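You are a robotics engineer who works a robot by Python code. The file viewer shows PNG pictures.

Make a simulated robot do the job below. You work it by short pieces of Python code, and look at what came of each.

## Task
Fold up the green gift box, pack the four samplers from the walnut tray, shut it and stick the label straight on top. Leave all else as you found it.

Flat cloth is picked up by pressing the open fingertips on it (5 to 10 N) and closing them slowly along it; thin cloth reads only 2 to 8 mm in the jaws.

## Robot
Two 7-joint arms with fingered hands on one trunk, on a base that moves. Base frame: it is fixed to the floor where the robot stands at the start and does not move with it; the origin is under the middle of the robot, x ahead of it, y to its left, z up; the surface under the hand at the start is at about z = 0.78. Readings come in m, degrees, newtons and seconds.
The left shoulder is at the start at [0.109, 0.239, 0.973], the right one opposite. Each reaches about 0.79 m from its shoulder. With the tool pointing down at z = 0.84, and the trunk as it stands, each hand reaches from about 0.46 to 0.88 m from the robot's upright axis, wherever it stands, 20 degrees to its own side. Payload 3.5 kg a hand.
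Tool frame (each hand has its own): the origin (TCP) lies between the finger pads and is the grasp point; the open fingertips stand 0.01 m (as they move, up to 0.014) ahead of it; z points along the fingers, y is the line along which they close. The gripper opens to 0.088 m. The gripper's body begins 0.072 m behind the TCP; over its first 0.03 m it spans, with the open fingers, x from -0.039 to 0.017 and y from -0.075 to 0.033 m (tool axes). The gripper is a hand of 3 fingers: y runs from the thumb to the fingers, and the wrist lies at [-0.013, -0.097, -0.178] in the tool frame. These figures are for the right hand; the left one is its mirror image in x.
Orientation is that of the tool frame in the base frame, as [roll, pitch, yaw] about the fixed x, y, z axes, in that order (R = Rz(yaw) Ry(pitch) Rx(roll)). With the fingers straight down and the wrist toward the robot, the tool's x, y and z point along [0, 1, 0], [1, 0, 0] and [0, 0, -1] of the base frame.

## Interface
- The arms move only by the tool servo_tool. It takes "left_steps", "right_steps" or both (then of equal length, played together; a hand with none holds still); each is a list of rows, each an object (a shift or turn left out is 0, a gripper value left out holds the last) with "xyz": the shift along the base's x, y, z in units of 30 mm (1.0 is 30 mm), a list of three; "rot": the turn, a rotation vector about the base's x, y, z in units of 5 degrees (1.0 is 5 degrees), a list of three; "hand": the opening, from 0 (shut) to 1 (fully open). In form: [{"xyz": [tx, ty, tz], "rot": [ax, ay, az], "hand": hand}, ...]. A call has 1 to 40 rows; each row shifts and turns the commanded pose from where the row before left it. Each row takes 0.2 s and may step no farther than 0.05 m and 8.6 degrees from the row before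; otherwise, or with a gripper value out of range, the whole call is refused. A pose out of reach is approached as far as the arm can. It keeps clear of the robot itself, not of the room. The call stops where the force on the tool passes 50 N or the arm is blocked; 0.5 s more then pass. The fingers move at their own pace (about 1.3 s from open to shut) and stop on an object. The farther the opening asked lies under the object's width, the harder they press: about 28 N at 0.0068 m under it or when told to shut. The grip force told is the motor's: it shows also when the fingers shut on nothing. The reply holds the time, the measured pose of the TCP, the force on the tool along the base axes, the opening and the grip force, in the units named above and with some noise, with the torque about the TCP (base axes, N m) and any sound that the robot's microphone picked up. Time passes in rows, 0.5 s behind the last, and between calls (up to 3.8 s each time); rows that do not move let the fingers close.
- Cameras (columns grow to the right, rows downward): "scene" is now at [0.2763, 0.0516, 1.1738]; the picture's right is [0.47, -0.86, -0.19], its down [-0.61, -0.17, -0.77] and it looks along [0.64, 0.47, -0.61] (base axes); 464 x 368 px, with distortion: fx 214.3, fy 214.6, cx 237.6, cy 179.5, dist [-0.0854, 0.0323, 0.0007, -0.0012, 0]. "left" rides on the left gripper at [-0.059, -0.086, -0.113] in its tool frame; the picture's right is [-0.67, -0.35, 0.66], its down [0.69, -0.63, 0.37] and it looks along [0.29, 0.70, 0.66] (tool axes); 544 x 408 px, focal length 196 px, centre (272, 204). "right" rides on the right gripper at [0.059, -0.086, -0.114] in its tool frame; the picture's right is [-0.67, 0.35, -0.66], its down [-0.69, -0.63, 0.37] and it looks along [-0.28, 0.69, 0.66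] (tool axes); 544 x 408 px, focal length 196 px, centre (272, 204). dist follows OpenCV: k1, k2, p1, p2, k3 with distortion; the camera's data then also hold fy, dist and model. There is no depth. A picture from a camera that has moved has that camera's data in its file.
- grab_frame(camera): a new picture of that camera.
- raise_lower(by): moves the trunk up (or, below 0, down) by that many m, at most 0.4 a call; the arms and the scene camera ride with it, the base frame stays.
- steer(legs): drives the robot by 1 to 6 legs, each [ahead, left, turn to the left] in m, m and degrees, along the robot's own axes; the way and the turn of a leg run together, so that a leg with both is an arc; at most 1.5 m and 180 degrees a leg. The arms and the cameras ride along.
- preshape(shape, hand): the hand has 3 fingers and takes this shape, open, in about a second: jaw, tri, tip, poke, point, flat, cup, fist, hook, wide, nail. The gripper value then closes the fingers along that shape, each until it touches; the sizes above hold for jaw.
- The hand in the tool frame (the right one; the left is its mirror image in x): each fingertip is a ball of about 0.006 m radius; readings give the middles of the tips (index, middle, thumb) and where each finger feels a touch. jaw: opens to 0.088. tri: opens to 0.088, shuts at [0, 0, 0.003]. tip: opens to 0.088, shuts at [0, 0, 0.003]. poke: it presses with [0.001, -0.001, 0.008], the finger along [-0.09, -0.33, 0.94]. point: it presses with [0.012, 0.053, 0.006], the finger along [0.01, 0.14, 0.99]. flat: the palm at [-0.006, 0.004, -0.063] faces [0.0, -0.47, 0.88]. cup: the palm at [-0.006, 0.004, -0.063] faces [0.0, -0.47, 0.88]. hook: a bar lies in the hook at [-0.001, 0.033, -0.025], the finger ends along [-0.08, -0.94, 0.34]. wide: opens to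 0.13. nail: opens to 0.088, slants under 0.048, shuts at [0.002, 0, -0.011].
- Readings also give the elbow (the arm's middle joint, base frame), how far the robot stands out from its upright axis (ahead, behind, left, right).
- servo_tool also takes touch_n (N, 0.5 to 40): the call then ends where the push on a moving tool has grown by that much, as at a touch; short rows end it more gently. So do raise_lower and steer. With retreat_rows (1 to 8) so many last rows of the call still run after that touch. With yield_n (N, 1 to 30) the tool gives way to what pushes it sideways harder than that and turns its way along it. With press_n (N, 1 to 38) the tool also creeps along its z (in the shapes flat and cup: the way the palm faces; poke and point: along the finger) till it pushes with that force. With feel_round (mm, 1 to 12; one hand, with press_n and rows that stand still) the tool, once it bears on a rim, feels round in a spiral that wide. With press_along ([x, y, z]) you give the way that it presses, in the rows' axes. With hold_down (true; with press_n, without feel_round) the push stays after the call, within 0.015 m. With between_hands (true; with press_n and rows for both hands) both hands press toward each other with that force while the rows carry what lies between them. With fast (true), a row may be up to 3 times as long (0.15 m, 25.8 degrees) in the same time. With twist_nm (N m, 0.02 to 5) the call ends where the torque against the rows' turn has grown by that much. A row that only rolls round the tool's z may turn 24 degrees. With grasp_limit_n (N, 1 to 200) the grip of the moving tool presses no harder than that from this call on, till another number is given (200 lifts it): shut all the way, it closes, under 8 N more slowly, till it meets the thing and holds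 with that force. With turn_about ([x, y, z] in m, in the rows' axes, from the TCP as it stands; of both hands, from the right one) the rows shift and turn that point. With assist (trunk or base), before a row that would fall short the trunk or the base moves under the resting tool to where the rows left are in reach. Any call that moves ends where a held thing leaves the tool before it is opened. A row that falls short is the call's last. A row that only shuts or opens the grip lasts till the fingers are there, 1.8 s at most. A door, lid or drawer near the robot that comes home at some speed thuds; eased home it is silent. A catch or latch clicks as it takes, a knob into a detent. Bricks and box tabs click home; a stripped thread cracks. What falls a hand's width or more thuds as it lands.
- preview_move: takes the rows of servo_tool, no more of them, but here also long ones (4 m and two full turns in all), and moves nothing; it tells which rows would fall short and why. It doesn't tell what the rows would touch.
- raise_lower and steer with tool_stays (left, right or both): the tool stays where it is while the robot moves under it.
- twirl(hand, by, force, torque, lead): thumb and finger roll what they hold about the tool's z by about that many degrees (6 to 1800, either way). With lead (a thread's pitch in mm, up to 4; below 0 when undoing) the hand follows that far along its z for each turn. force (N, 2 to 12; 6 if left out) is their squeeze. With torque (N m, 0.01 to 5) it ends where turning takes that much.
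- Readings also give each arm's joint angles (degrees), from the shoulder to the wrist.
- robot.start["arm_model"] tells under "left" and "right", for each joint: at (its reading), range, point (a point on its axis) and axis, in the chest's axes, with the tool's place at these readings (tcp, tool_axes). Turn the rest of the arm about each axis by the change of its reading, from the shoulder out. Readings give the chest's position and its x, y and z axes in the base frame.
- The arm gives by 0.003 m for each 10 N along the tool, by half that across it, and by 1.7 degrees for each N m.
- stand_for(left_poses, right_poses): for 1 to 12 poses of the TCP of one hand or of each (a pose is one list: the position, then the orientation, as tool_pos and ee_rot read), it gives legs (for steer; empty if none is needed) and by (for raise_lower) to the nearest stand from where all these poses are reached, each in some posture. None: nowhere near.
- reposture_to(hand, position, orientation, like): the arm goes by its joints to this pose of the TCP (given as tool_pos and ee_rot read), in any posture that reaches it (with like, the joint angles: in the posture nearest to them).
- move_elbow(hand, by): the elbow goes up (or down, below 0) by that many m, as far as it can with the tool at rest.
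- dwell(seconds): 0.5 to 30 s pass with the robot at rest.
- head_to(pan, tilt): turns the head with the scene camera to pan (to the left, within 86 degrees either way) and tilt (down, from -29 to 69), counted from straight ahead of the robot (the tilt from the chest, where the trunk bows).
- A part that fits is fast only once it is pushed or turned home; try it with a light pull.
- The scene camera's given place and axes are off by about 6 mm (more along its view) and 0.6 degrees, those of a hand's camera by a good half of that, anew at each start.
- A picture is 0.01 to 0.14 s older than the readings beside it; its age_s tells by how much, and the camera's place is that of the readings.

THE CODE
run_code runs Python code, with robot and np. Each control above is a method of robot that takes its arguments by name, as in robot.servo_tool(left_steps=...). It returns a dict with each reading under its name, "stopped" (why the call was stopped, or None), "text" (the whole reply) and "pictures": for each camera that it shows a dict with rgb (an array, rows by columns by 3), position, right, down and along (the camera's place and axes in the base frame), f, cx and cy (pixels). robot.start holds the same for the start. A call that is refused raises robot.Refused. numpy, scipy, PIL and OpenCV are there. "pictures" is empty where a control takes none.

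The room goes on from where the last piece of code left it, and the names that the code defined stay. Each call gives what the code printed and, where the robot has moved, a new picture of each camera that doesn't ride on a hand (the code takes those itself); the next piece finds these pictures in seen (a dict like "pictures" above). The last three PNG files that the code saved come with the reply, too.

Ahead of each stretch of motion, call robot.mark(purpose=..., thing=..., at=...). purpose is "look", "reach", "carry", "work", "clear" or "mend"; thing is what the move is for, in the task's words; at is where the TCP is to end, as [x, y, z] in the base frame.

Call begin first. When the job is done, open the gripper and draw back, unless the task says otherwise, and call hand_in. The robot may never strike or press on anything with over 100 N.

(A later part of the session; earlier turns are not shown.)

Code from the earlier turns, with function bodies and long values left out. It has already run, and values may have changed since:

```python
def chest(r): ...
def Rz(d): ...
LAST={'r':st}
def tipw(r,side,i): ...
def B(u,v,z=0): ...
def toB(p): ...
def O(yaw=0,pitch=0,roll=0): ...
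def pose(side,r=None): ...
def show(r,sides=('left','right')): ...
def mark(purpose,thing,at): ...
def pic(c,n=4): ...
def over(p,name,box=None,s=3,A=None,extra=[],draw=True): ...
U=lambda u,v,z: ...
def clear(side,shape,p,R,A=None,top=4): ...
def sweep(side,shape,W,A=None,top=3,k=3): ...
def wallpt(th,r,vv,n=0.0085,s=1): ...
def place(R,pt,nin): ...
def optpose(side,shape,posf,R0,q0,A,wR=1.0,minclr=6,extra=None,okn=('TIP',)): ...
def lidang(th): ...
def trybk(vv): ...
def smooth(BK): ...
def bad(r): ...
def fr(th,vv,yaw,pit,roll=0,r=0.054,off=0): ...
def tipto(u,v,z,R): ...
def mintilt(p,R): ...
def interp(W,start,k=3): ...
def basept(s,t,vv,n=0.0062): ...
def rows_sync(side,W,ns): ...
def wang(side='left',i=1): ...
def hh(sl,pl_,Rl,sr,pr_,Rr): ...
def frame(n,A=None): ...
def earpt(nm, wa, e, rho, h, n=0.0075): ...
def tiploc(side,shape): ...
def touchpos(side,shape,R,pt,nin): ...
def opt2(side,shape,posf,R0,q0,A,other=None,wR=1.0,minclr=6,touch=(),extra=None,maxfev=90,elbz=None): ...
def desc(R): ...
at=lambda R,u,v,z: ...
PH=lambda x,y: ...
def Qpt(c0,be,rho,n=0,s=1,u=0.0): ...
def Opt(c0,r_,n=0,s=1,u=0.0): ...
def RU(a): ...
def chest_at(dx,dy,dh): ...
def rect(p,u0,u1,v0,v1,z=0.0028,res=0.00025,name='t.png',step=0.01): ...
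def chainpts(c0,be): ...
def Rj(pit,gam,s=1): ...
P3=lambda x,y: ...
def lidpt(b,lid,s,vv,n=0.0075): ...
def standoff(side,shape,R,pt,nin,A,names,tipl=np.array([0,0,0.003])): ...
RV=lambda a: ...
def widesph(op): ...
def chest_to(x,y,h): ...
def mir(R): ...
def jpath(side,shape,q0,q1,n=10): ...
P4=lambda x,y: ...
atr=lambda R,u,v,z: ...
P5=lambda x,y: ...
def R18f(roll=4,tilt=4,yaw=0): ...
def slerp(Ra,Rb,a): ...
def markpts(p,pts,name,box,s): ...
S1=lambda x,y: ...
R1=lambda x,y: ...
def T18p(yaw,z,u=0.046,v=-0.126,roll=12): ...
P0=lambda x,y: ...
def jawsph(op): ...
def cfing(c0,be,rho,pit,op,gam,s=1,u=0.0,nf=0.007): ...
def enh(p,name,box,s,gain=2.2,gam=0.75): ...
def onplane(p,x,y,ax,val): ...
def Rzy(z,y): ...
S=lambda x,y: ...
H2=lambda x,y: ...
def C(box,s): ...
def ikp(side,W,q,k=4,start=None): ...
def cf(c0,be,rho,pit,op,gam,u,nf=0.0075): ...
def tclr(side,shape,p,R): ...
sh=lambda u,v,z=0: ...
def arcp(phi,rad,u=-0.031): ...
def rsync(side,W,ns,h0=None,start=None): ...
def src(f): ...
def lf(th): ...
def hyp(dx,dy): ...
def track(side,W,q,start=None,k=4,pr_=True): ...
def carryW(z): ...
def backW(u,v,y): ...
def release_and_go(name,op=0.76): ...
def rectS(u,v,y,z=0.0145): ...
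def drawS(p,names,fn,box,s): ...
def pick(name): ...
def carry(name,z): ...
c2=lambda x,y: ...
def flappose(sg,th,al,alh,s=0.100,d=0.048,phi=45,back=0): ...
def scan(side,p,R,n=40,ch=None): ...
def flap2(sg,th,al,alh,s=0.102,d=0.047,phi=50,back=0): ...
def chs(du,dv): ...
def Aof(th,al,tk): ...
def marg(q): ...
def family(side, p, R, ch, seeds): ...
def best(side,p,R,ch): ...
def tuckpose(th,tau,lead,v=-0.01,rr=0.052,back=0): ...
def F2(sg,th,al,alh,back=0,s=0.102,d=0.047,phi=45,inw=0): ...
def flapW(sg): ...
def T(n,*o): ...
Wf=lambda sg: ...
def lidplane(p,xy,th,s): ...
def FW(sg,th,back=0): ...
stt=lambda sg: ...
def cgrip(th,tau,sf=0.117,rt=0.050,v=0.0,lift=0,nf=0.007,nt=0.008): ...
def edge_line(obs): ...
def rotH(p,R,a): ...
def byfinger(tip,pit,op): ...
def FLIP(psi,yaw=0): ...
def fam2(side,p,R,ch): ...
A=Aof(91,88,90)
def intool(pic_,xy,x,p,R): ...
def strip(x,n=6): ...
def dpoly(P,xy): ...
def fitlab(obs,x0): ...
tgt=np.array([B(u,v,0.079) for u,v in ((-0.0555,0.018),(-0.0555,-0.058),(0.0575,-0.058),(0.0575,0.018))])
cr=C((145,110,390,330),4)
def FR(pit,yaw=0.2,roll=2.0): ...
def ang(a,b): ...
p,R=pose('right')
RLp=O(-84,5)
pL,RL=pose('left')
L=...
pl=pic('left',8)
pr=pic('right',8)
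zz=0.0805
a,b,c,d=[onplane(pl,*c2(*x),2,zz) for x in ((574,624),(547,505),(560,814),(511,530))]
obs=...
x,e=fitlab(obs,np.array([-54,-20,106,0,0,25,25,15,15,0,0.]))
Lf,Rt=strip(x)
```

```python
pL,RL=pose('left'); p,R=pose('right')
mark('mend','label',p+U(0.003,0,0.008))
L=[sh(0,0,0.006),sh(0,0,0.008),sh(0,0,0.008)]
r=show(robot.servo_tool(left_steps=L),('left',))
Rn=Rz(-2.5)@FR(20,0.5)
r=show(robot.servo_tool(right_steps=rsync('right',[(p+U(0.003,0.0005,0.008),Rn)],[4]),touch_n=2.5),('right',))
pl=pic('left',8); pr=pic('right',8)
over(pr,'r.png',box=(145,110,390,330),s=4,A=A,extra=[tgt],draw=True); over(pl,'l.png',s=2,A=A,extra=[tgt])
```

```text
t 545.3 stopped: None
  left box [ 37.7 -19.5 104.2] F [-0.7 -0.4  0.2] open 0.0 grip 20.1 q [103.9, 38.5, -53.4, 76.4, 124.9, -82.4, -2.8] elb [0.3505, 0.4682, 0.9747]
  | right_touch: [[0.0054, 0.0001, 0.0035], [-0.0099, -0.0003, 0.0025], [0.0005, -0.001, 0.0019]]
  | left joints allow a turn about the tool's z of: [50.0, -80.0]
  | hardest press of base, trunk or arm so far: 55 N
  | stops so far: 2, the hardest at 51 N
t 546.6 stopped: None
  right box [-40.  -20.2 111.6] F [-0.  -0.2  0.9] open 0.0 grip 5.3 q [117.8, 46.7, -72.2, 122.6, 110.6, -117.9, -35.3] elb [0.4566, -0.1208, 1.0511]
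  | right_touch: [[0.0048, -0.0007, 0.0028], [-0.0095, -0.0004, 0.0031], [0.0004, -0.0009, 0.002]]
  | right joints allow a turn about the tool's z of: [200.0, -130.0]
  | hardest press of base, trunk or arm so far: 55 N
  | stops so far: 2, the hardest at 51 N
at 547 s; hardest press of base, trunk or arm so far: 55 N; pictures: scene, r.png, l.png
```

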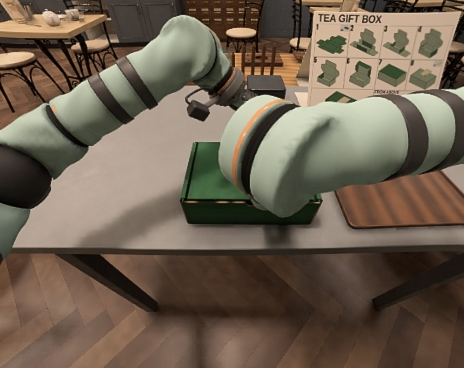

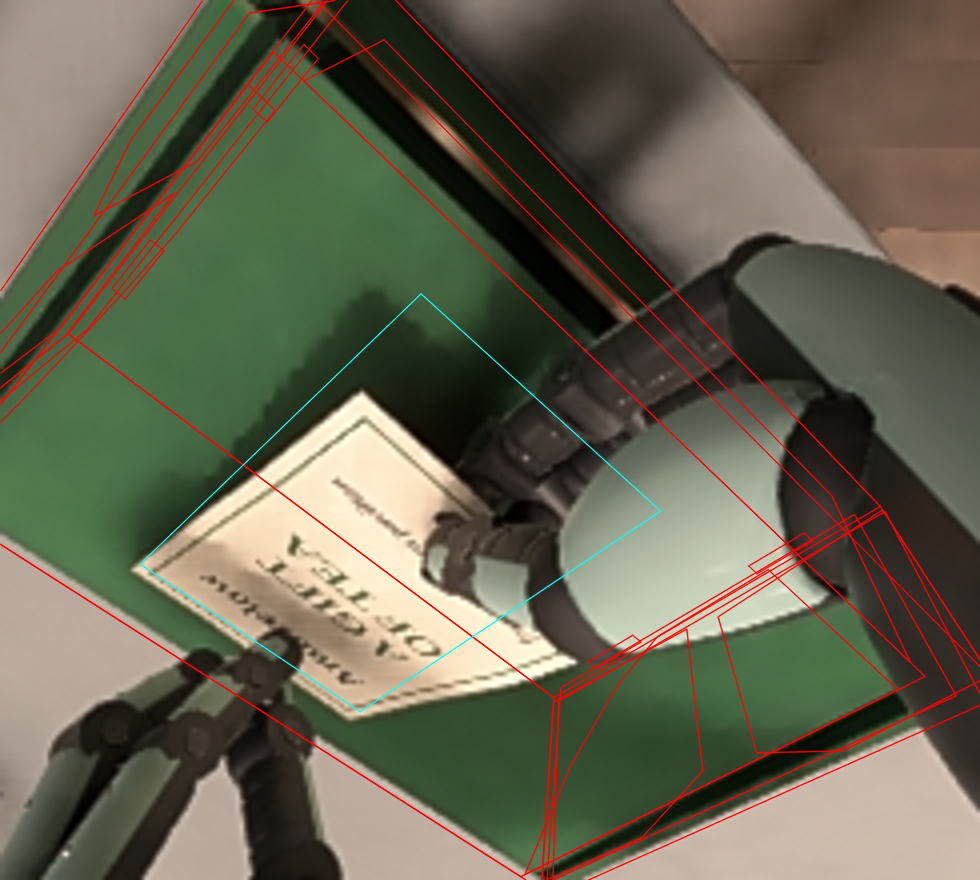

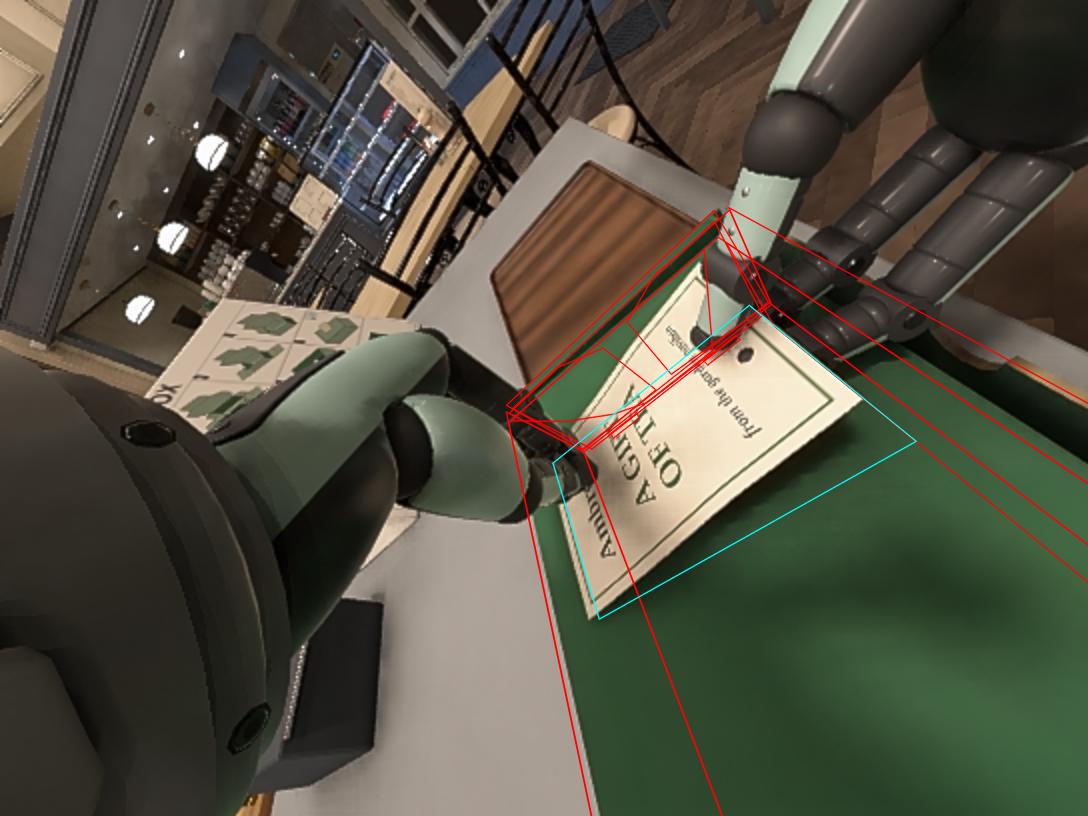

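```python
obs=[(pr,cr(361,391),'nR'),(pr,cr(130,569),'fR'),(pl,c2(590,620),'fL'),(pr,cr(352,721),'fL'),(pl,c2(863,399),'nL'),(pr,cr(440,458),'N'),(pl,c2(790,333),'N'),(pl,c2(556,510),'F')]
obs+=[(pr,cr(*a),'L') for a in [(578,664),(500,689),(430,706)]]+[(pr,cr(*a),'R') for a in [(260,472),(185,524)]]+[(pl,c2(*a),'L') for a in [(680,546),(770,470)]]+[(pl,c2(*a),'R') for a in [(690,272),(625,347)]]
x,e=fitlab(obs,np.array([-50,-20,114,0,0,20,20,15,15,15,15.])); print(np.round(x,1),e)
Lf,Rt=strip(x); print([np.round(toB(a)*1000,1) for a in (Lf[0],Rt[0],Lf[-1],Rt[-1])])
a,b,c,d=[onplane(pr,*cr(*x_),2,zz) for x_ in ((352,721),(130,569),(535,872),(0,536))]; print('r',a,b,'yaw',ang(a,b),'| back',c,d,ang(c,d))
a,b,c,d=[onplane(pl,*c2(*x_),2,zz) for x_ in ((590,620),(556,510),(601,814),(533,520))]; print('l',a,b,'yaw',ang(a,b),'| back',c,d,ang(c,d))
enh(pl,'l.png',(250,110,450,330),5,gain=1.1,gam=0.9)
```

```text
[-49.3 -20.3 113.1  -0.3   0.9  12.5   9.   25.8  14.1  17.9  18.3] 0.6163689152274253
[array([-49.1,  17.8, 113.7]), array([-49.5, -58.4, 112.5]), array([59.9, 17.7, 81.9]), array([ 59.5, -58.5,  80.8])]
r [61.  18.5 80.5] [ 59.4 -58.8  80.5] yaw -1.19 | back [ 73.1 107.9  80.5] [ 76.2 -88.5  80.5] 0.9
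l [60.3 17.7 80.5] [ 62.  -31.6  80.5] yaw 1.97 | back [75.4 66.6 80.5] [ 76.6 -34.9  80.5] 0.68
at 547 s; hardest press of base, trunk or arm so far: 55 N; pictures: l.png
```

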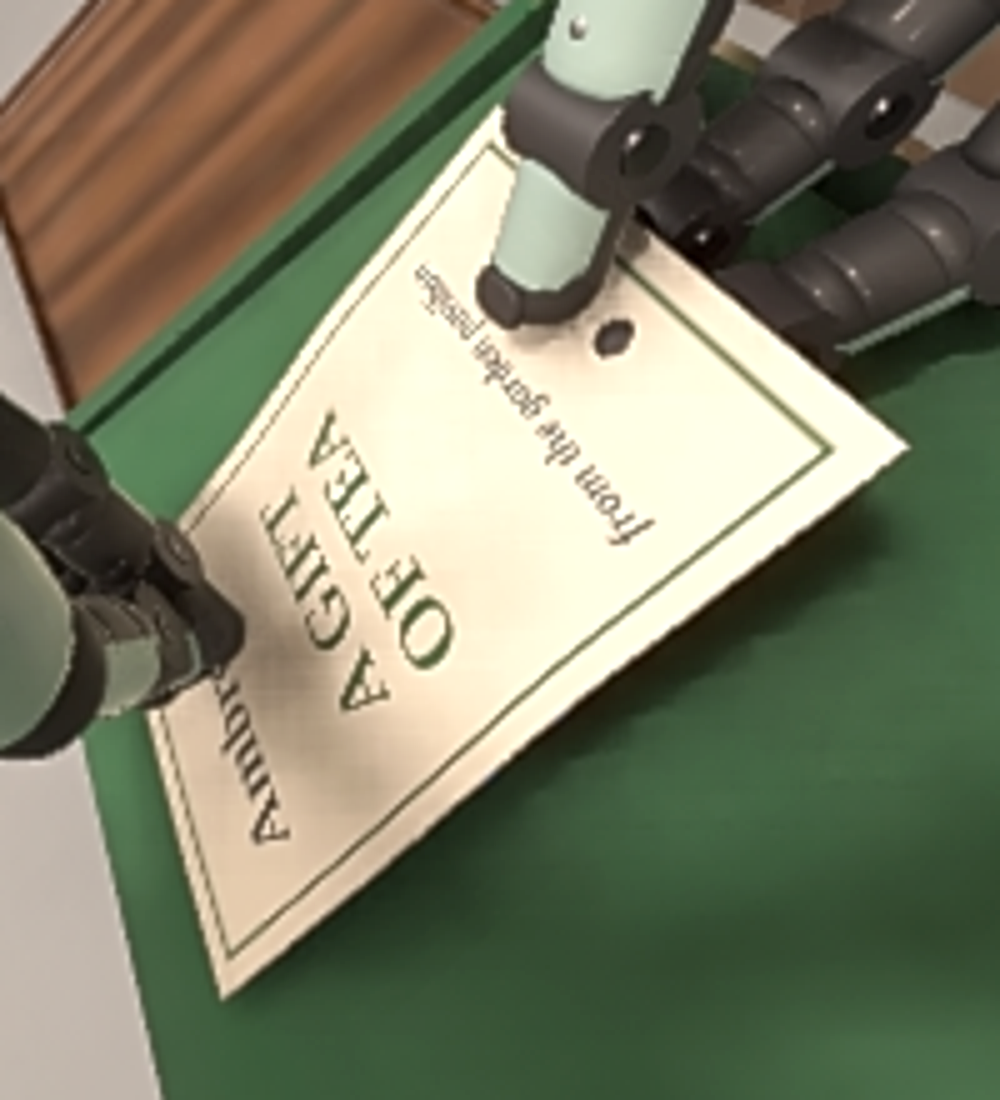

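```python
p,R=pose('right'); pL,RL=pose('left')
mark('work','label',B(0.032,-0.02,0.088))
Rr=rsync('right',[(B(-0.0428,-0.0205,0.1075),Rz(0.6)@R)],[2])+[{}]*2
L=[{}]+rsync('left',[(B(0.032,-0.02,0.098),RL),(B(0.032,-0.02,0.091),RL)],[1,2])
r=show(robot.servo_tool(left_steps=L,right_steps=Rr))
r=show(robot.servo_tool(left_steps=[sh(0,0,-0.002)]+[{}]*6,press_n=15,press_along=[0,0,-1],hold_down=True))
pl=pic('left',8); pr=pic('right',8)
over(pr,'r.png',box=(145,110,390,330),s=4,A=A,extra=[tgt],draw=True); over(pl,'l.png',box=(250,110,490,340),s=4,A=A,extra=[tgt])
```

```text
t 548.2 stopped: None
  left box [ 29.4 -20.5  90.5] F [-1.1 -0.8  0.2] open 0.0 grip 20.4 q [102.1, 38.9, -53.7, 78.8, 123.0, -80.7, -2.4] elb [0.3498, 0.4717, 0.9693]
  right box [-43.8 -22.1 108.4] F [-0.1 -0.3 -0.3] open 0.0 grip 5.5 q [117.5, 46.7, -72.4, 123.7, 110.2, -117.7, -35.0] elb [0.4607, -0.1214, 1.0507]
  | right_touch: [[0.0051, 0.0002, 0.0029], [-0.0101, 0.0001, 0.0018], [0.0005, -0.0009, 0.0019]]
  | left joints allow a turn about the tool's z of: [60.0, -150.0]
  | right joints allow a turn about the tool's z of: [190.0, -130.0]
  | hardest press of base, trunk or arm so far: 55 N
  | stops so far: 2, the hardest at 51 N
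t 549.8 stopped: None
  left box [ 31.  -19.1  88.1] F [ 1.8 -1.4 14.5] open 0.0 grip 20.2 q [101.5, 38.8, -53.5, 79.0, 122.3, -80.1, -2.9] elb [0.3518, 0.4732, 0.9645]
  right box [-44.  -22.  108.4] F [ 2.1  0.7 -0.9] open 0.0001 grip 4.7 q [117.3, 46.6, -72.3, 123.4, 110.0, -117.6, -35.2] elb [0.4606, -0.1227, 1.0439]
  | left_mean force: [2.29, -1.08, 14.86]
  | left_still pressing with: 15
  | right_mean force: [1.02, 1.13, -0.71]
  | right_touch: [[0.0039, -0.0005, 0.0032], [-0.0102, 0.0012, 0.003], [0.0006, -0.0004, 0.0022]]
  | left joints allow a turn about the tool's z of: [60.0, -150.0]
  | hardest press of base, trunk or arm so far: 55 N
  | stops so far: 2, the hardest at 51 N
at 550 s; hardest press of base, trunk or arm so far: 55 N; pictures: scene, r.png, l.png
```

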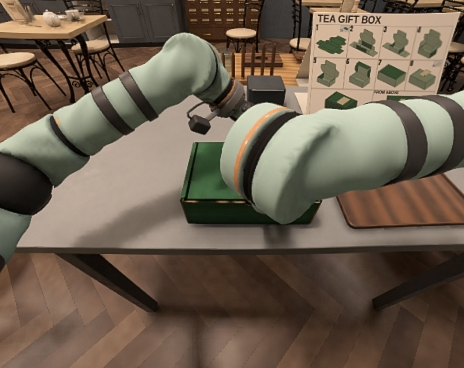

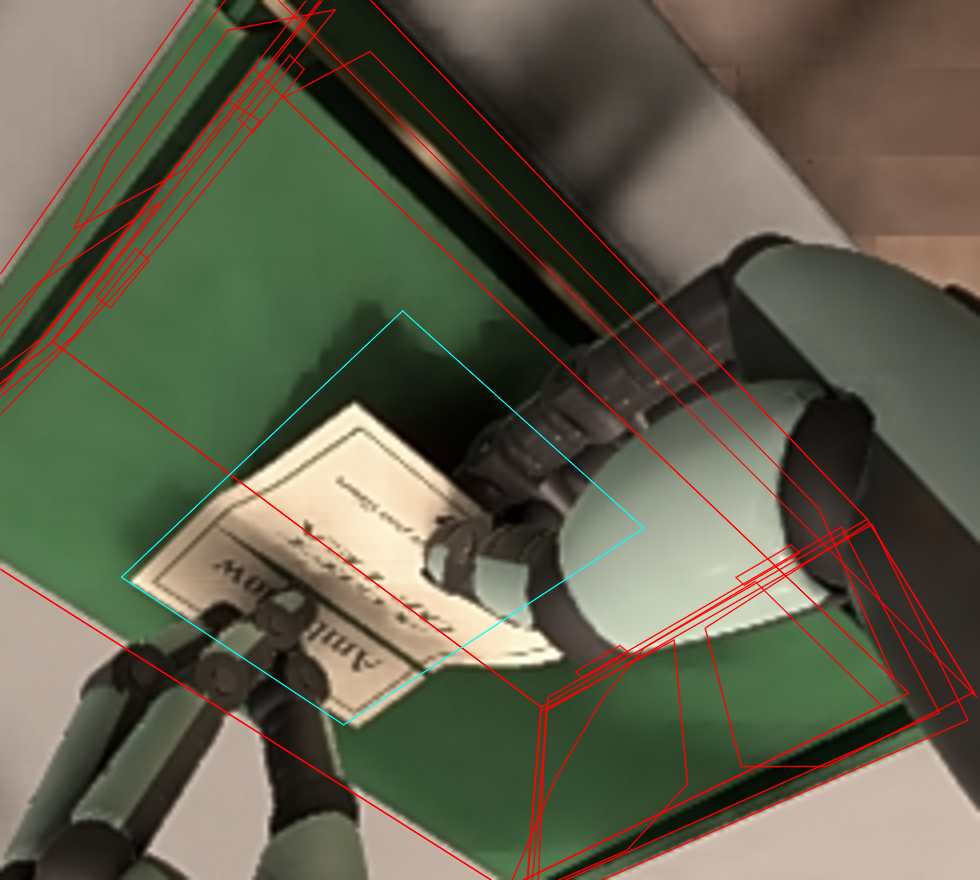

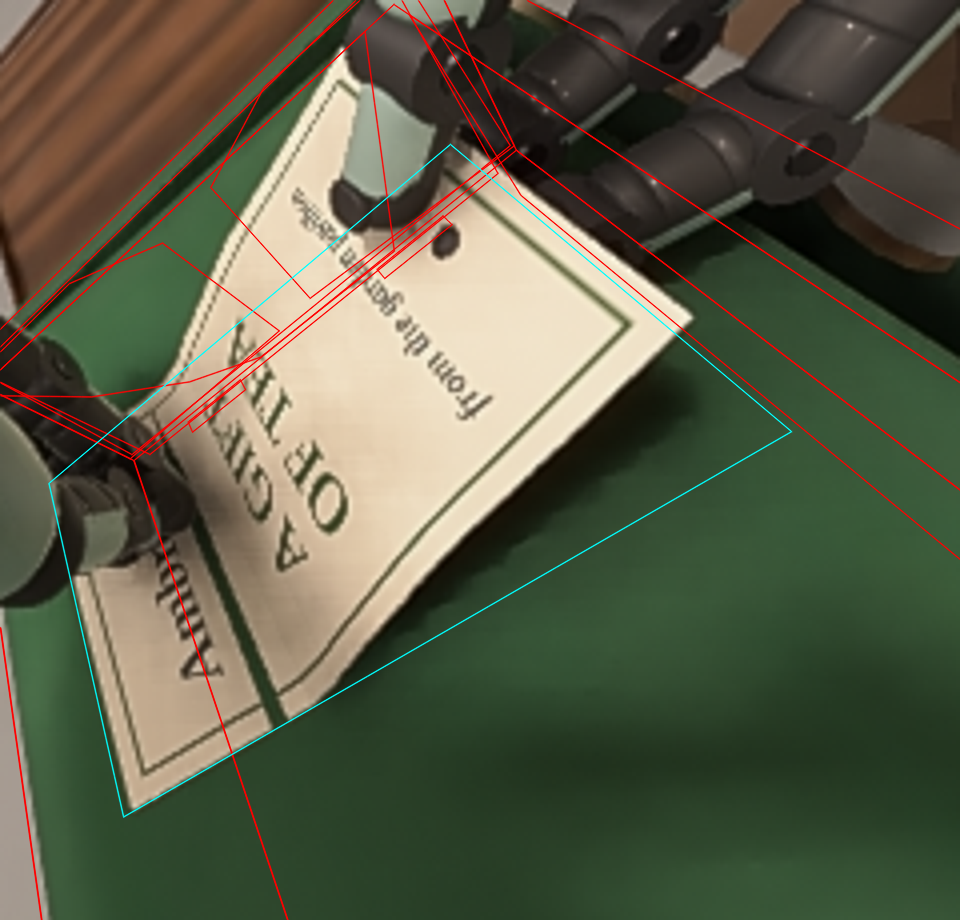

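```python
p,R=pose('right'); yv=R[:,1]; mark('clear','label',p+U(-0.05,0,0.009))
W=[(p-yv*0.004+U(0.002,0,0),R,0.09),(p-yv*0.008+U(0.002,0,0),R,0.18)]
r=show(robot.servo_tool(right_steps=rsync('right',W,[1,2],h0=0.0)),('right',))
r=show(robot.servo_tool(right_steps=[sh(-0.003,0,0)]*6+[{}]*2,touch_n=7))
pl=pic('left',8); pr=pic('right',8)
over(pr,'r.png',box=(145,110,390,330),s=4,A=A,extra=[tgt],draw=True); over(pl,'l.png',box=(250,110,490,340),s=4,A=A,extra=[tgt])
```

```text
t 551.6 stopped: None
  right box [-39.9 -21.4 116.3] F [0.4 1.  0. ] open 0.018 grip 0.1 q [117.8, 46.9, -71.7, 122.2, 110.7, -117.6, -36.7] elb [0.4587, -0.1247, 1.0492]
  | left_still pressing with: 15
  | right_touch: [-, [-0.0084, 0.0099, 0.0017], -]
  | right joints allow a turn about the tool's z of: [200.0, -140.0]
  | hardest press of base, trunk or arm so far: 55 N
  | stops so far: 2, the hardest at 51 N
t 553.7 stopped: None
  left box [ 30.  -20.1  89.8] F [ 0.8 -0.5 14.3] open 0.0 grip 19.8 q [101.5, 38.9, -53.5, 79.1, 122.3, -80.0, -2.9] elb [0.3483, 0.4755, 0.9635]
  right box [-58.2 -21.8 117.2] F [ 0.1 -0.3  0.3] open 0.0183 grip 0.0 q [119.7, 47.1, -72.8, 125.6, 112.5, -117.8, -32.7] elb [0.4581, -0.1228, 1.0578]
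  | left_mean force: [-0.24, -1.26, 14.4]
  | left_still pressing with: 15
  | right_mean force: [2.54, 1.12, -0.9]
  | right joints allow a turn about the tool's z of: [90.0, -130.0]
  | hardest press of base, trunk or arm so far: 55 N
  | stops so far: 2, the hardest at 51 N
at 554 s; hardest press of base, trunk or arm so far: 55 N; pictures: scene, r.png, l.png
```

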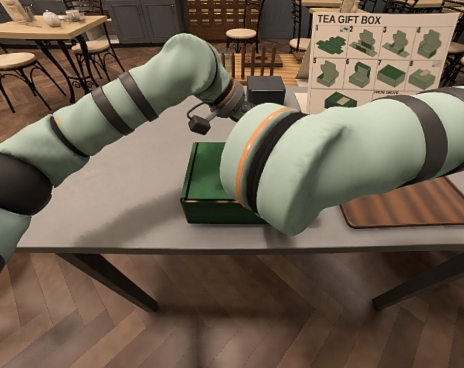

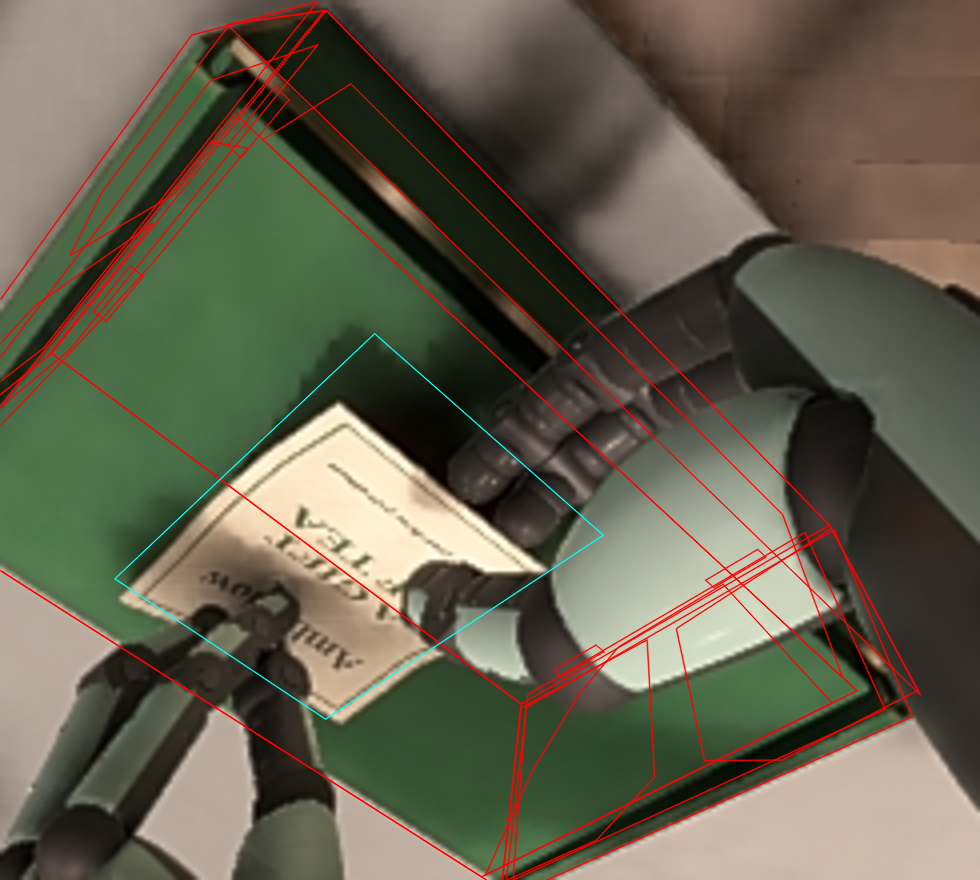

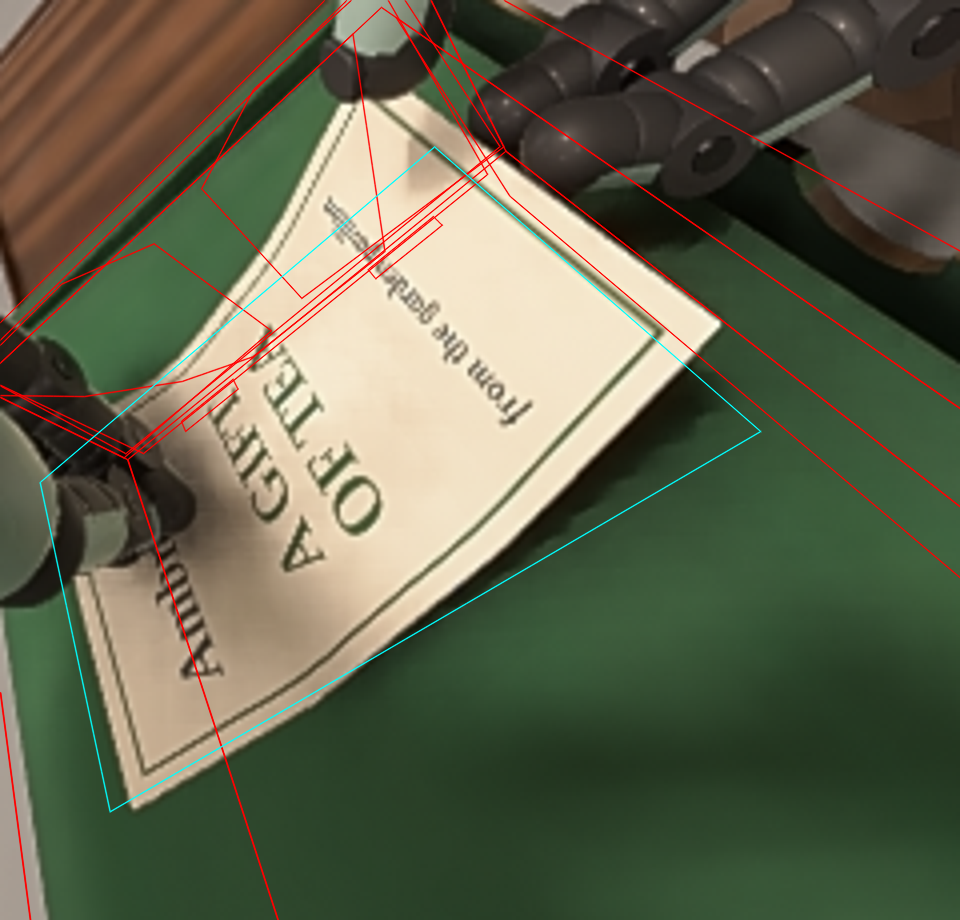

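```python
pl=pic('left',8); pr=pic('right',8); ch_=chest(r)
over(pl,'l.png',box=(250,110,490,340),s=4,A=A,extra=[tgt])
pL,RL=pose('left')
for pit in (40,48):
    Rp=FLIP(pit,0)
    for u,v,z in ((-0.04,-0.02,0.125),(-0.036,-0.02,0.091),(-0.036,0.005,0.091),(-0.036,-0.045,0.091)):
        print(pit,u,v,z,hh(0.0,pL,RL,0.0,B(u,v,z),Rp),hh(0.0,B(0.005,-0.045,0.088),RL,0.0,B(u,v,z),Rp),hh(0.0,B(0.005,0.005,0.088),RL,0.0,B(u,v,z),Rp))
track('right',[(B(-0.04,-0.02,0.125),FLIP(42)),(B(-0.036,-0.02,0.091),FLIP(42))],np.array(r['right_joint angles']))
```

```text
40 -0.04 -0.02 0.125 idx2~thbTIP:46 thbroot~thb1:16 idx2~thbTIP:18
40 -0.036 -0.02 0.091 cam~flange:33 cam~flange:3 idx1~thbTIP:19
40 -0.036 0.005 0.091 cam~flange:13 cam~flange:-16 idx0~thbTIP:19
40 -0.036 -0.045 0.091 idx1~thbTIP:43 idx0~thbTIP:19 idx2~thb0:32
48 -0.04 -0.02 0.125 thbroot~thb1:44 thbroot~thb1:13 idx2~thbTIP:17
48 -0.036 -0.02 0.091 cam~flange:28 cam~flange:-3 idx1~thb0:19
48 -0.036 0.005 0.091 cam~flange:6 cam~flange:-15 idx0~thbTIP:19
48 -0.036 -0.045 0.091 idx1~thbTIP:43 idx0~thbTIP:19 idx2~thb1:30
   r [-40. -20. 125.] [ 119   46  -68  106  134 -118  -53] e0.000 elbB [-144. -290.  277.] wrB [-107.   -7.  316.]
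   r [-36. -20.  91.] [ 115   45  -69  107  129 -116  -54] e0.000 elbB [-139. -291.  252.] wrB [-103.   -7.  282.]
at 554 s; hardest press of base, trunk or arm so far: 55 N; pictures: l.png
```

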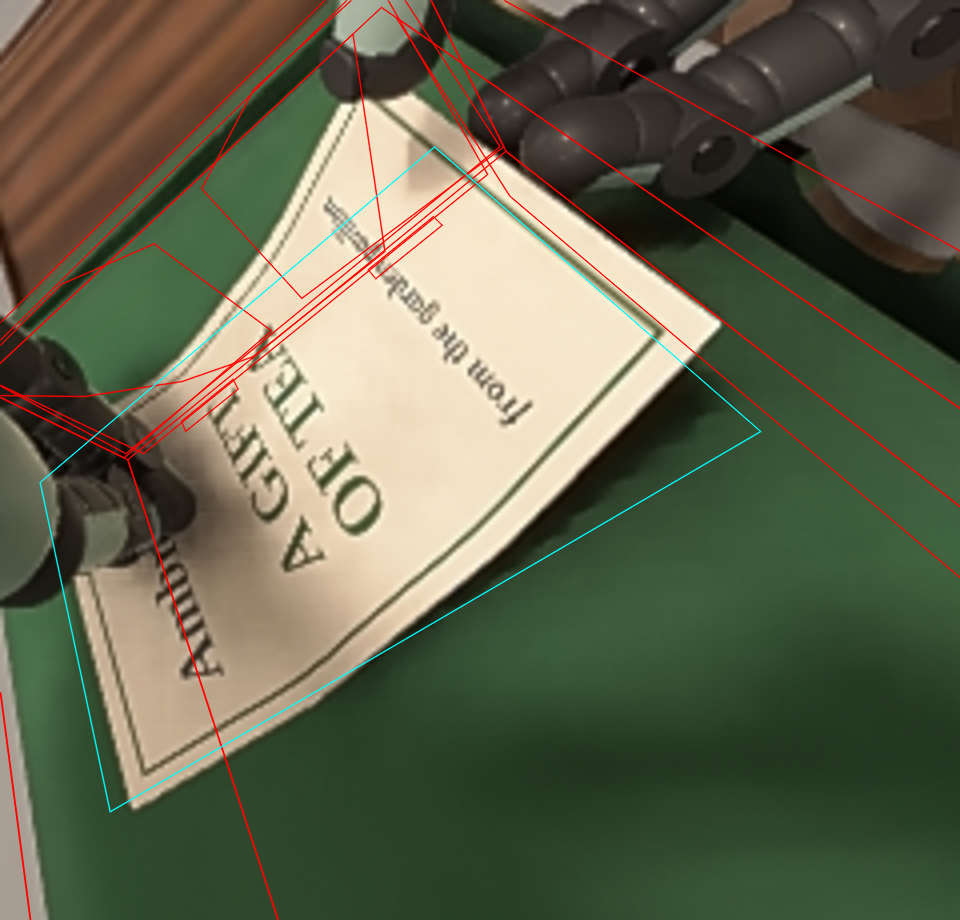

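```python
import inspect
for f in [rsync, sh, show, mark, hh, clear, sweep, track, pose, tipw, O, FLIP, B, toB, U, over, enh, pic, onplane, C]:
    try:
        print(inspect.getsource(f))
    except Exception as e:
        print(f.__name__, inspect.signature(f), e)
ps=pic('scene','s_now'); pl=pic('left','l_now'); pr=pic('right','r_now')
print(LAST['r']['text'])
```

```text
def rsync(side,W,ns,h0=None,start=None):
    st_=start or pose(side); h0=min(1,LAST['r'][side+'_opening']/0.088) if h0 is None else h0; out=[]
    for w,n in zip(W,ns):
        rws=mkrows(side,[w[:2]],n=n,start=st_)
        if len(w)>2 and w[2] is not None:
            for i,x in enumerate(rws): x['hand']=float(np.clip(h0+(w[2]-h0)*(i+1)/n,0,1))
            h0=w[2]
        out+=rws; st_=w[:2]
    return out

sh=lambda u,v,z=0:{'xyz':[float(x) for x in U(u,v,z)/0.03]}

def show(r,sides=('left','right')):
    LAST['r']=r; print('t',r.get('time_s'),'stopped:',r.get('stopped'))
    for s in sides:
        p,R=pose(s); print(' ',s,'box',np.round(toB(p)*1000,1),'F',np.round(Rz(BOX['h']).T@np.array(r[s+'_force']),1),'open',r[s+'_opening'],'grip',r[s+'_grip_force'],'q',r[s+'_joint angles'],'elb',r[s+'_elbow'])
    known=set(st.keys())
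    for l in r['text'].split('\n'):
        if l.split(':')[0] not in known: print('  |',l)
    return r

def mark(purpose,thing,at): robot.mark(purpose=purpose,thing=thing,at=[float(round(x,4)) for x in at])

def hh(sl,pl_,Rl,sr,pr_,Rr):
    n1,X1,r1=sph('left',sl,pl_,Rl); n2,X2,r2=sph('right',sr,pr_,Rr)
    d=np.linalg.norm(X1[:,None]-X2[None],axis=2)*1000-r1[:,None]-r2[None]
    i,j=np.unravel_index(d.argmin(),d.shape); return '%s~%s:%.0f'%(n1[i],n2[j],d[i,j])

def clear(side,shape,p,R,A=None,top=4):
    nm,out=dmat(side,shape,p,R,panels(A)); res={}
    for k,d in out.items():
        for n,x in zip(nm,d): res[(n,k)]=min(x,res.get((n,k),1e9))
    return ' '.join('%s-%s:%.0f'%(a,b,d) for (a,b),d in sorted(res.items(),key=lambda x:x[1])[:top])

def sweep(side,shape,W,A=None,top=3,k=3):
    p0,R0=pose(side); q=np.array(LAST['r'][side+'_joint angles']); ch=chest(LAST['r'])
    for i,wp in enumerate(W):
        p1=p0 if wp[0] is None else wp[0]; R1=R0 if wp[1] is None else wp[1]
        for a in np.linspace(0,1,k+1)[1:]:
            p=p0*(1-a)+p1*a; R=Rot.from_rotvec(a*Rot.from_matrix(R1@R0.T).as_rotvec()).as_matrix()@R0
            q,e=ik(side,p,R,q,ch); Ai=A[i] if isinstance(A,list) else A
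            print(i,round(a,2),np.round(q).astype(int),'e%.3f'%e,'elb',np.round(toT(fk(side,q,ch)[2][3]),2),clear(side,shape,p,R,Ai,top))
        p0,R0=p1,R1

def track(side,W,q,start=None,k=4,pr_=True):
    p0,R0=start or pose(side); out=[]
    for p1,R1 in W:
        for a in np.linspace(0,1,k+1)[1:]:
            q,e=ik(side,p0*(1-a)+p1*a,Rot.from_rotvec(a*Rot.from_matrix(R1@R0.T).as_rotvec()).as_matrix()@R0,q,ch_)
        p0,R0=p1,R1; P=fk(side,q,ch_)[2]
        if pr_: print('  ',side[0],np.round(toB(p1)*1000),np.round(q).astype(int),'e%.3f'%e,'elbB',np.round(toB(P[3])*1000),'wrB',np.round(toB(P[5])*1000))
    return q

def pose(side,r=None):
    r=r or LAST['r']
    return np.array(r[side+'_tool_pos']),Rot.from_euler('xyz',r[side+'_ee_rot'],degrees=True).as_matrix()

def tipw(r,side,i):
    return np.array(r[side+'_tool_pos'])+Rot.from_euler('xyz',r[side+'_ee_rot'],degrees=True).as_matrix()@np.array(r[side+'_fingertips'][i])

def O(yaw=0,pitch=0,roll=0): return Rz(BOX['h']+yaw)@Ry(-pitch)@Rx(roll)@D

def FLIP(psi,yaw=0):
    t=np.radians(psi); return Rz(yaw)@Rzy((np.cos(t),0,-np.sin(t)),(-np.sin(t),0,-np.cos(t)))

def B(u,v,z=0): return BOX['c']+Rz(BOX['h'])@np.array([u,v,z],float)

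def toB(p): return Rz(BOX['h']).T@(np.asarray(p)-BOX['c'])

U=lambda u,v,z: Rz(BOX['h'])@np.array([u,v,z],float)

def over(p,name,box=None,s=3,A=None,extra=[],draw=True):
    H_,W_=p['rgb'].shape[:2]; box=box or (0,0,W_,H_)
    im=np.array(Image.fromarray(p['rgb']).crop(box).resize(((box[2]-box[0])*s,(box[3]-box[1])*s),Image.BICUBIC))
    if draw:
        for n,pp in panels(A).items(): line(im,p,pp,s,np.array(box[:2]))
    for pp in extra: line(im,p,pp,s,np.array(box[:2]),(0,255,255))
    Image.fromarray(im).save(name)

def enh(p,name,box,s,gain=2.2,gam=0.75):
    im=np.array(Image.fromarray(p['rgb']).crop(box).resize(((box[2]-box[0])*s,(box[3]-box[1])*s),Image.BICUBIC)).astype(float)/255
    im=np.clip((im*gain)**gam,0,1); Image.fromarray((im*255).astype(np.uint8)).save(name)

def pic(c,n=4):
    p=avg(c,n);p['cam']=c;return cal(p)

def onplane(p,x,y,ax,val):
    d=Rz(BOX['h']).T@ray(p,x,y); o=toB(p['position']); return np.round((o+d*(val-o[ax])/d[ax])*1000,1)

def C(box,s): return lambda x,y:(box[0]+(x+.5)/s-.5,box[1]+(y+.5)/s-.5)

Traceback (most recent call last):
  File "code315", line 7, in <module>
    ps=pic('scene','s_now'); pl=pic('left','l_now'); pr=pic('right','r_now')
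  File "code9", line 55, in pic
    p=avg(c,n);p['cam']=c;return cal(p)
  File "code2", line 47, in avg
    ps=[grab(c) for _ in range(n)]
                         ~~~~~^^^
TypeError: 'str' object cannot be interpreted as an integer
at 554 s; hardest press of base, trunk or arm so far: 55 N; pictures: none, as the robot has not moved
```

```python
ps=pic('scene'); pl=pic('left'); pr=pic('right')
print(LAST['r']['text'])
over(ps,'s.png',s=2,A=A,extra=[tgt],draw=False)
over(pl,'l.png',s=2,A=A,extra=[tgt],draw=False)
over(pr,'r.png',s=2,A=A,extra=[tgt],draw=False)
```

```text
time_s: 553.7
left_tool_pos: [0.5787, 0.1765, 0.8708]
left_ee_rot: [174.9, -0.3, 17.0]
left_force: [0.9, -0.3, 14.3]
left_mean force: [-0.24, -1.26, 14.4]
left_still pressing with: 15
left_wrist_torque: [0.0, -0.11, -0.04]
left_opening: 0.0
left_grip_force: 19.8
left_shape: jaw
left_fingertips: [[-0.0058, 0.0005, 0.0018], [0.0071, 0.0018, 0.0025], [0.0014, 0.0028, 0.001]]
left_joint angles: [101.5, 38.9, -53.5, 79.1, 122.3, -80.0, -2.9]
left_elbow: [0.3483, 0.4755, 0.9635]
right_tool_pos: [0.4924, 0.1582, 0.8982]
right_ee_rot: [-109.9, 1.9, -81.6]
right_force: [0.2, -0.3, 0.3]
right_mean force: [2.54, 1.12, -0.9]
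right_wrist_torque: [-0.01, 0.02, 0.0]
right_opening: 0.0183
right_grip_force: 0.0
right_shape: jaw
right_fingertips: [[0.0049, 0.0123, 0.0028], [-0.0087, 0.0121, 0.0016], [-0.0009, -0.0151, 0.002]]
right_joint angles: [119.7, 47.1, -72.8, 125.6, 112.5, -117.8, -32.7]
right_elbow: [0.4581, -0.1228, 1.0578]
right joints allow a turn about the tool's z of: [90.0, -130.0]
trunk travel left (down, up): [-0.074, 0.381]
robot x, y, heading: [-0.0281, 0.0938, 11.7]
stands out: [0.661, 0.261, 0.37, 0.367]
chest position: [0.0601, 0.1122, 0.9773]
chest axes: [[0.9089, 0.1853, -0.3736], [-0.1997, 0.9799, 0.0], [0.3661, 0.0746, 0.9276]]
head pan, tilt: [0.1, 25.9]
hardest press of base, trunk or arm so far: 55 N
stops so far: 2, the hardest at 51 N
at 554 s; hardest press of base, trunk or arm so far: 55 N; pictures: s.png, l.png, r.png
```

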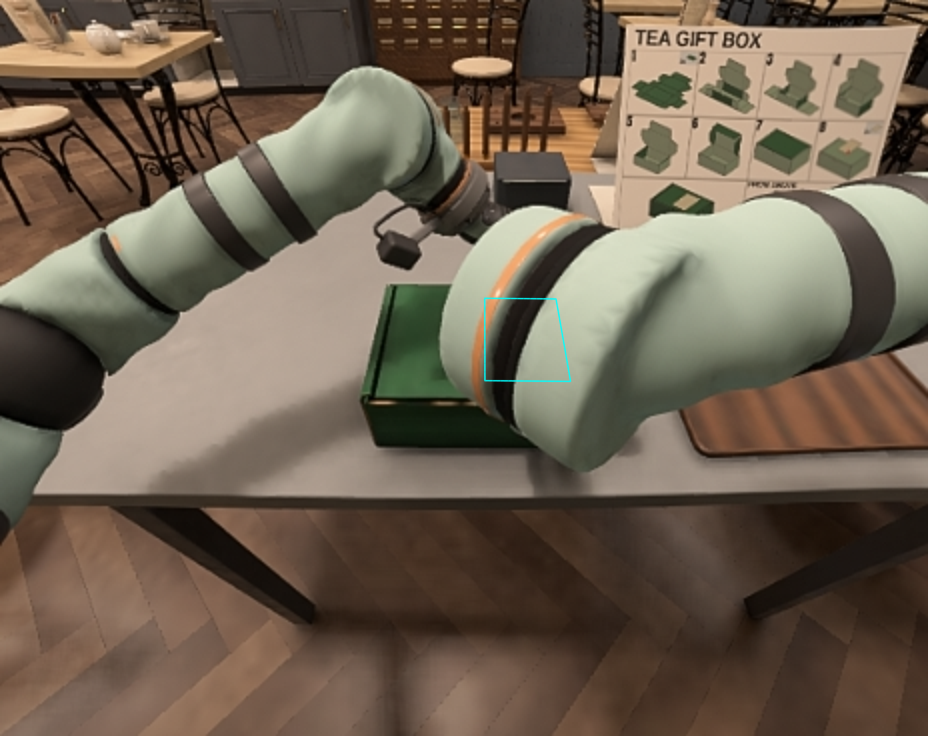

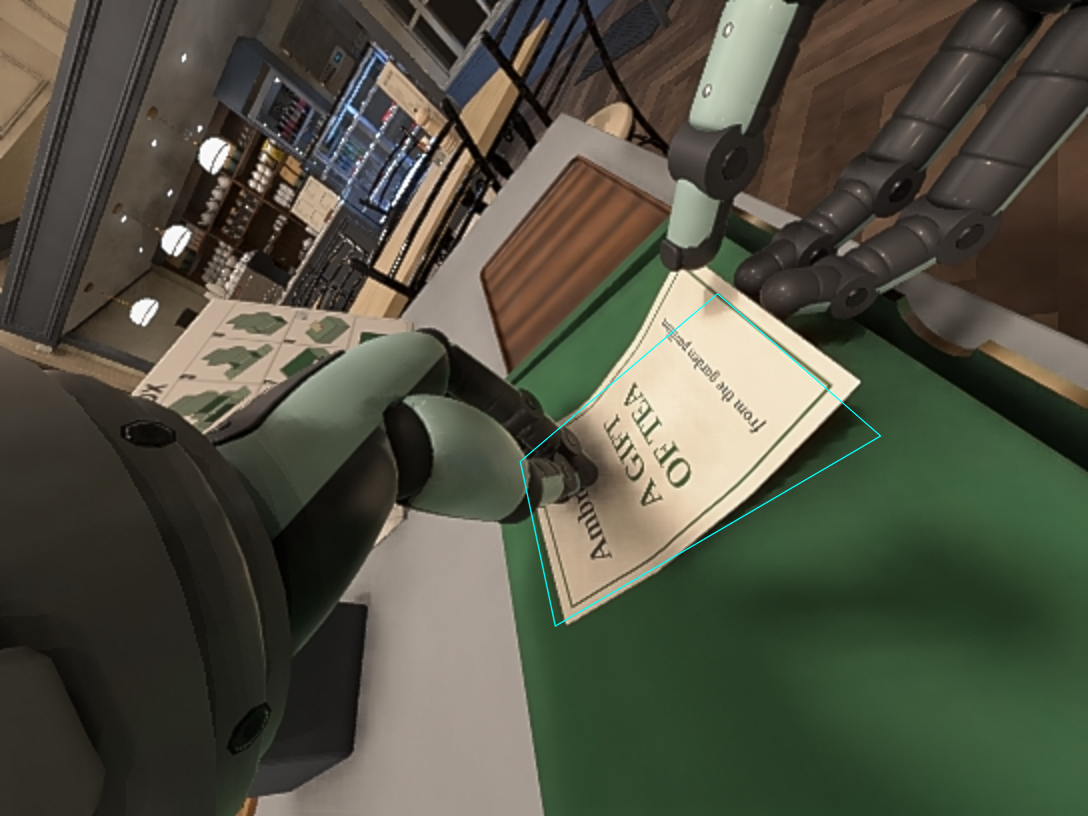

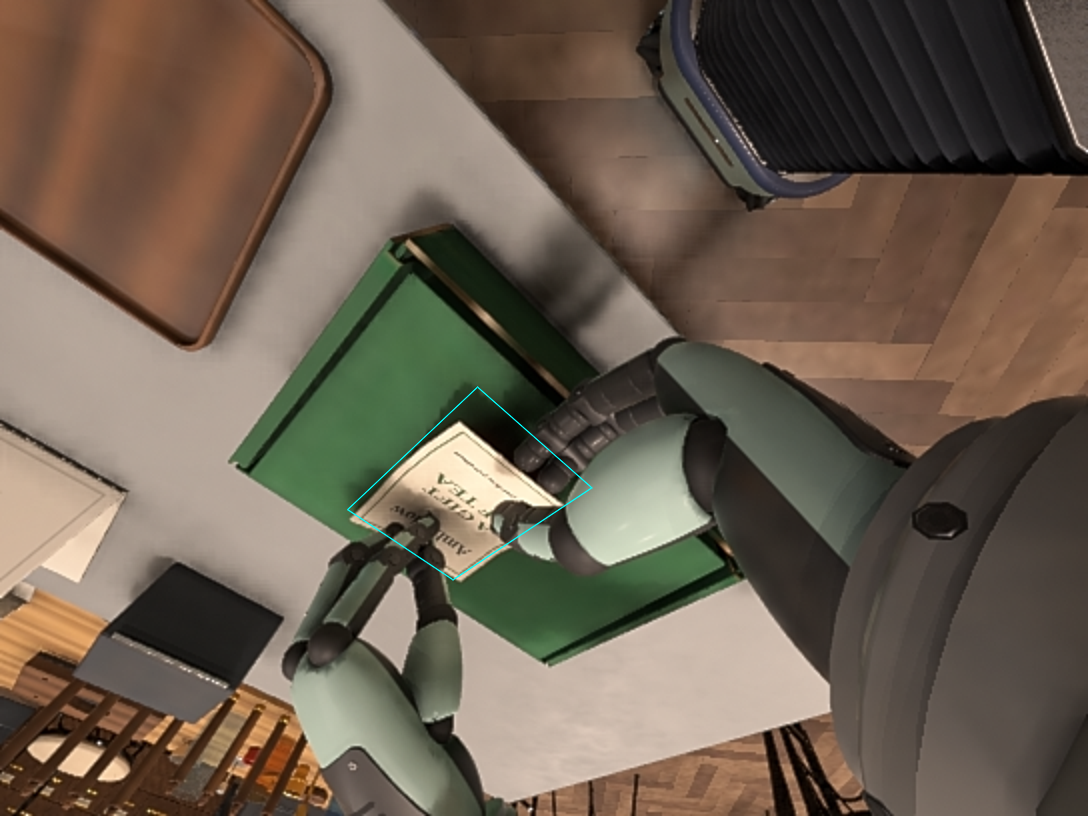

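```python
r=LAST['r']; ch_=chest(r)
pL,RL=pose('left'); qR=np.array(r['right_joint angles'])
for psi in (40,45,50,55):
    print('psi',psi)
    W=[(B(-0.062,-0.022,0.130),FLIP(30)),(B(-0.040,-0.022,0.122),FLIP(psi)),(B(-0.036,-0.022,0.090),FLIP(psi))]
    track('right',W,qR)
    for p,R in W:
        print('   ',hh(0.0,pL,RL,0.0,p,R),'|',clear('right',0.0,p,R,A))
```

```text
psi 40
   r [-62. -22. 130.] [ 121   48  -70  119  125 -117  -43] e0.000 elbB [-148. -295.  285.] wrB [-168.   -9.  303.]
   r [-40. -22. 122.] [ 118   47  -68  108  132 -118  -52] e0.000 elbB [-144. -293.  273.] wrB [-114.   -9.  311.]
   r [-36. -22.  90.] [ 114   46  -69  109  126 -116  -53] e0.000 elbB [-140. -294.  250.] wrB [-110.   -9.  279.]
    thbroot~thbTIP:66 | mid1-f:38 idx1-f:39 mid0-f:40 idx0-f:40
    idx2~thbTIP:45 | idxTIP-lid:32 midTIP-lid:32 mid0-lid:33 idx0-lid:33
    cam~flange:35 | idxTIP-lid:0 midTIP-lid:0 mid0-lid:1 idx0-lid:1
psi 45
   r [-62. -22. 130.] [ 121   48  -70  119  125 -117  -43] e0.000 elbB [-148. -295.  285.] wrB [-168.   -9.  303.]
   r [-40. -22. 122.] [ 119   46  -68  104  137 -119  -55] e0.000 elbB [-144. -290.  275.] wrB [-97.  -9. 316.]
   r [-36. -22.  90.] [ 114   45  -69  105  132 -117  -55] e0.000 elbB [-139. -291.  252.] wrB [-93.  -9. 284.]
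    thbroot~thbTIP:66 | mid1-f:38 idx1-f:39 mid0-f:40 idx0-f:40
    idx2~thbTIP:45 | idxTIP-lid:33 midTIP-lid:33 mid0-lid:34 idx0-lid:34
    cam~flange:31 | idxTIP-lid:0 midTIP-lid:0 mid0-lid:2 idx0-lid:2
psi 50
   r [-62. -22. 130.] [ 121   48  -70  119  125 -117  -43] e0.000 elbB [-148. -295.  285.] wrB [-168.   -9.  303.]
   r [-40. -22. 122.] [ 119   46  -69  100  143 -120  -57] e0.000 elbB [-143. -286.  276.] wrB [-80.  -9. 321.]
   r [-36. -22.  90.] [ 115   45  -69  101  137 -118  -58] e0.000 elbB [-139. -288.  253.] wrB [-76.  -9. 289.]
    thbroot~thbTIP:66 | mid1-f:38 idx1-f:39 mid0-f:40 idx0-f:40
    cam~flange:44 | idxTIP-lid:33 midTIP-lid:33 mid0-lid:35 idx0-lid:35
    cam~flange:28 | idxTIP-lid:1 midTIP-lid:1 mid0-lid:2 idx0-lid:3
psi 55
   r [-62. -22. 130.] [ 121   48  -70  119  125 -117  -43] e0.000 elbB [-148. -295.  285.] wrB [-168.   -9.  303.]
   r [-40. -22. 122.] [ 120   45  -70   95  148 -121  -59] e0.000 elbB [-143. -282.  278.] wrB [-63.  -9. 323.]
   r [-36. -22.  90.] [ 115   44  -69   96  143 -119  -60] e0.000 elbB [-138. -283.  255.] wrB [-59.  -9. 291.]
    thbroot~thbTIP:66 | mid1-f:38 idx1-f:39 mid0-f:40 idx0-f:40
    cam~flange:41 | idxTIP-lid:33 midTIP-lid:33 mid0-lid:35 idx0-lid:36
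    cam~flange:24 | midTIP-lid:1 idxTIP-lid:1 mid0-lid:3 idx0-lid:4
at 554 s; hardest press of base, trunk or arm so far: 55 N; pictures: none, as the robot has not moved
```

```python
RF=FLIP(46)
mark('reach','label',B(-0.036,-0.022,0.097))
W=[(B(-0.063,-0.022,0.130),FLIP(28),0.10),(B(-0.044,-0.022,0.126),FLIP(42),0.0),(B(-0.037,-0.022,0.112),RF,0.0),(B(-0.037,-0.022,0.097),RF,0.0)]
rows=rsync('right',W,[2,3,2,3])
r=show(robot.servo_tool(right_steps=rows,grasp_limit_n=20))
pl=pic('left'); pr=pic('right')
over(pl,'l.png',s=2,A=A,extra=[tgt],draw=False)
over(pr,'r.png',s=2,A=A,extra=[tgt],draw=False)
```

```text
t 556.2 stopped: None
  left box [ 30.  -20.1  89.8] F [ 0.9 -0.9 14.1] open 0.0 grip 20.1 q [101.5, 38.9, -53.5, 79.1, 122.3, -80.0, -2.9] elb [0.3483, 0.4755, 0.9635]
  right box [-35.6 -20.6  95.5] F [0.4 0.6 0.6] open 0.0 grip 19.8 q [116.1, 45.9, -68.7, 104.5, 134.3, -116.6, -55.9] elb [0.4631, -0.1247, 1.0412]
  | left_still pressing with: 15
  | right joints allow a turn about the tool's z of: [240.0, -160.0]
  | hardest press of base, trunk or arm so far: 55 N
  | stops so far: 2, the hardest at 51 N
at 557 s; hardest press of base, trunk or arm so far: 55 N; pictures: scene, l.png, r.png
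```

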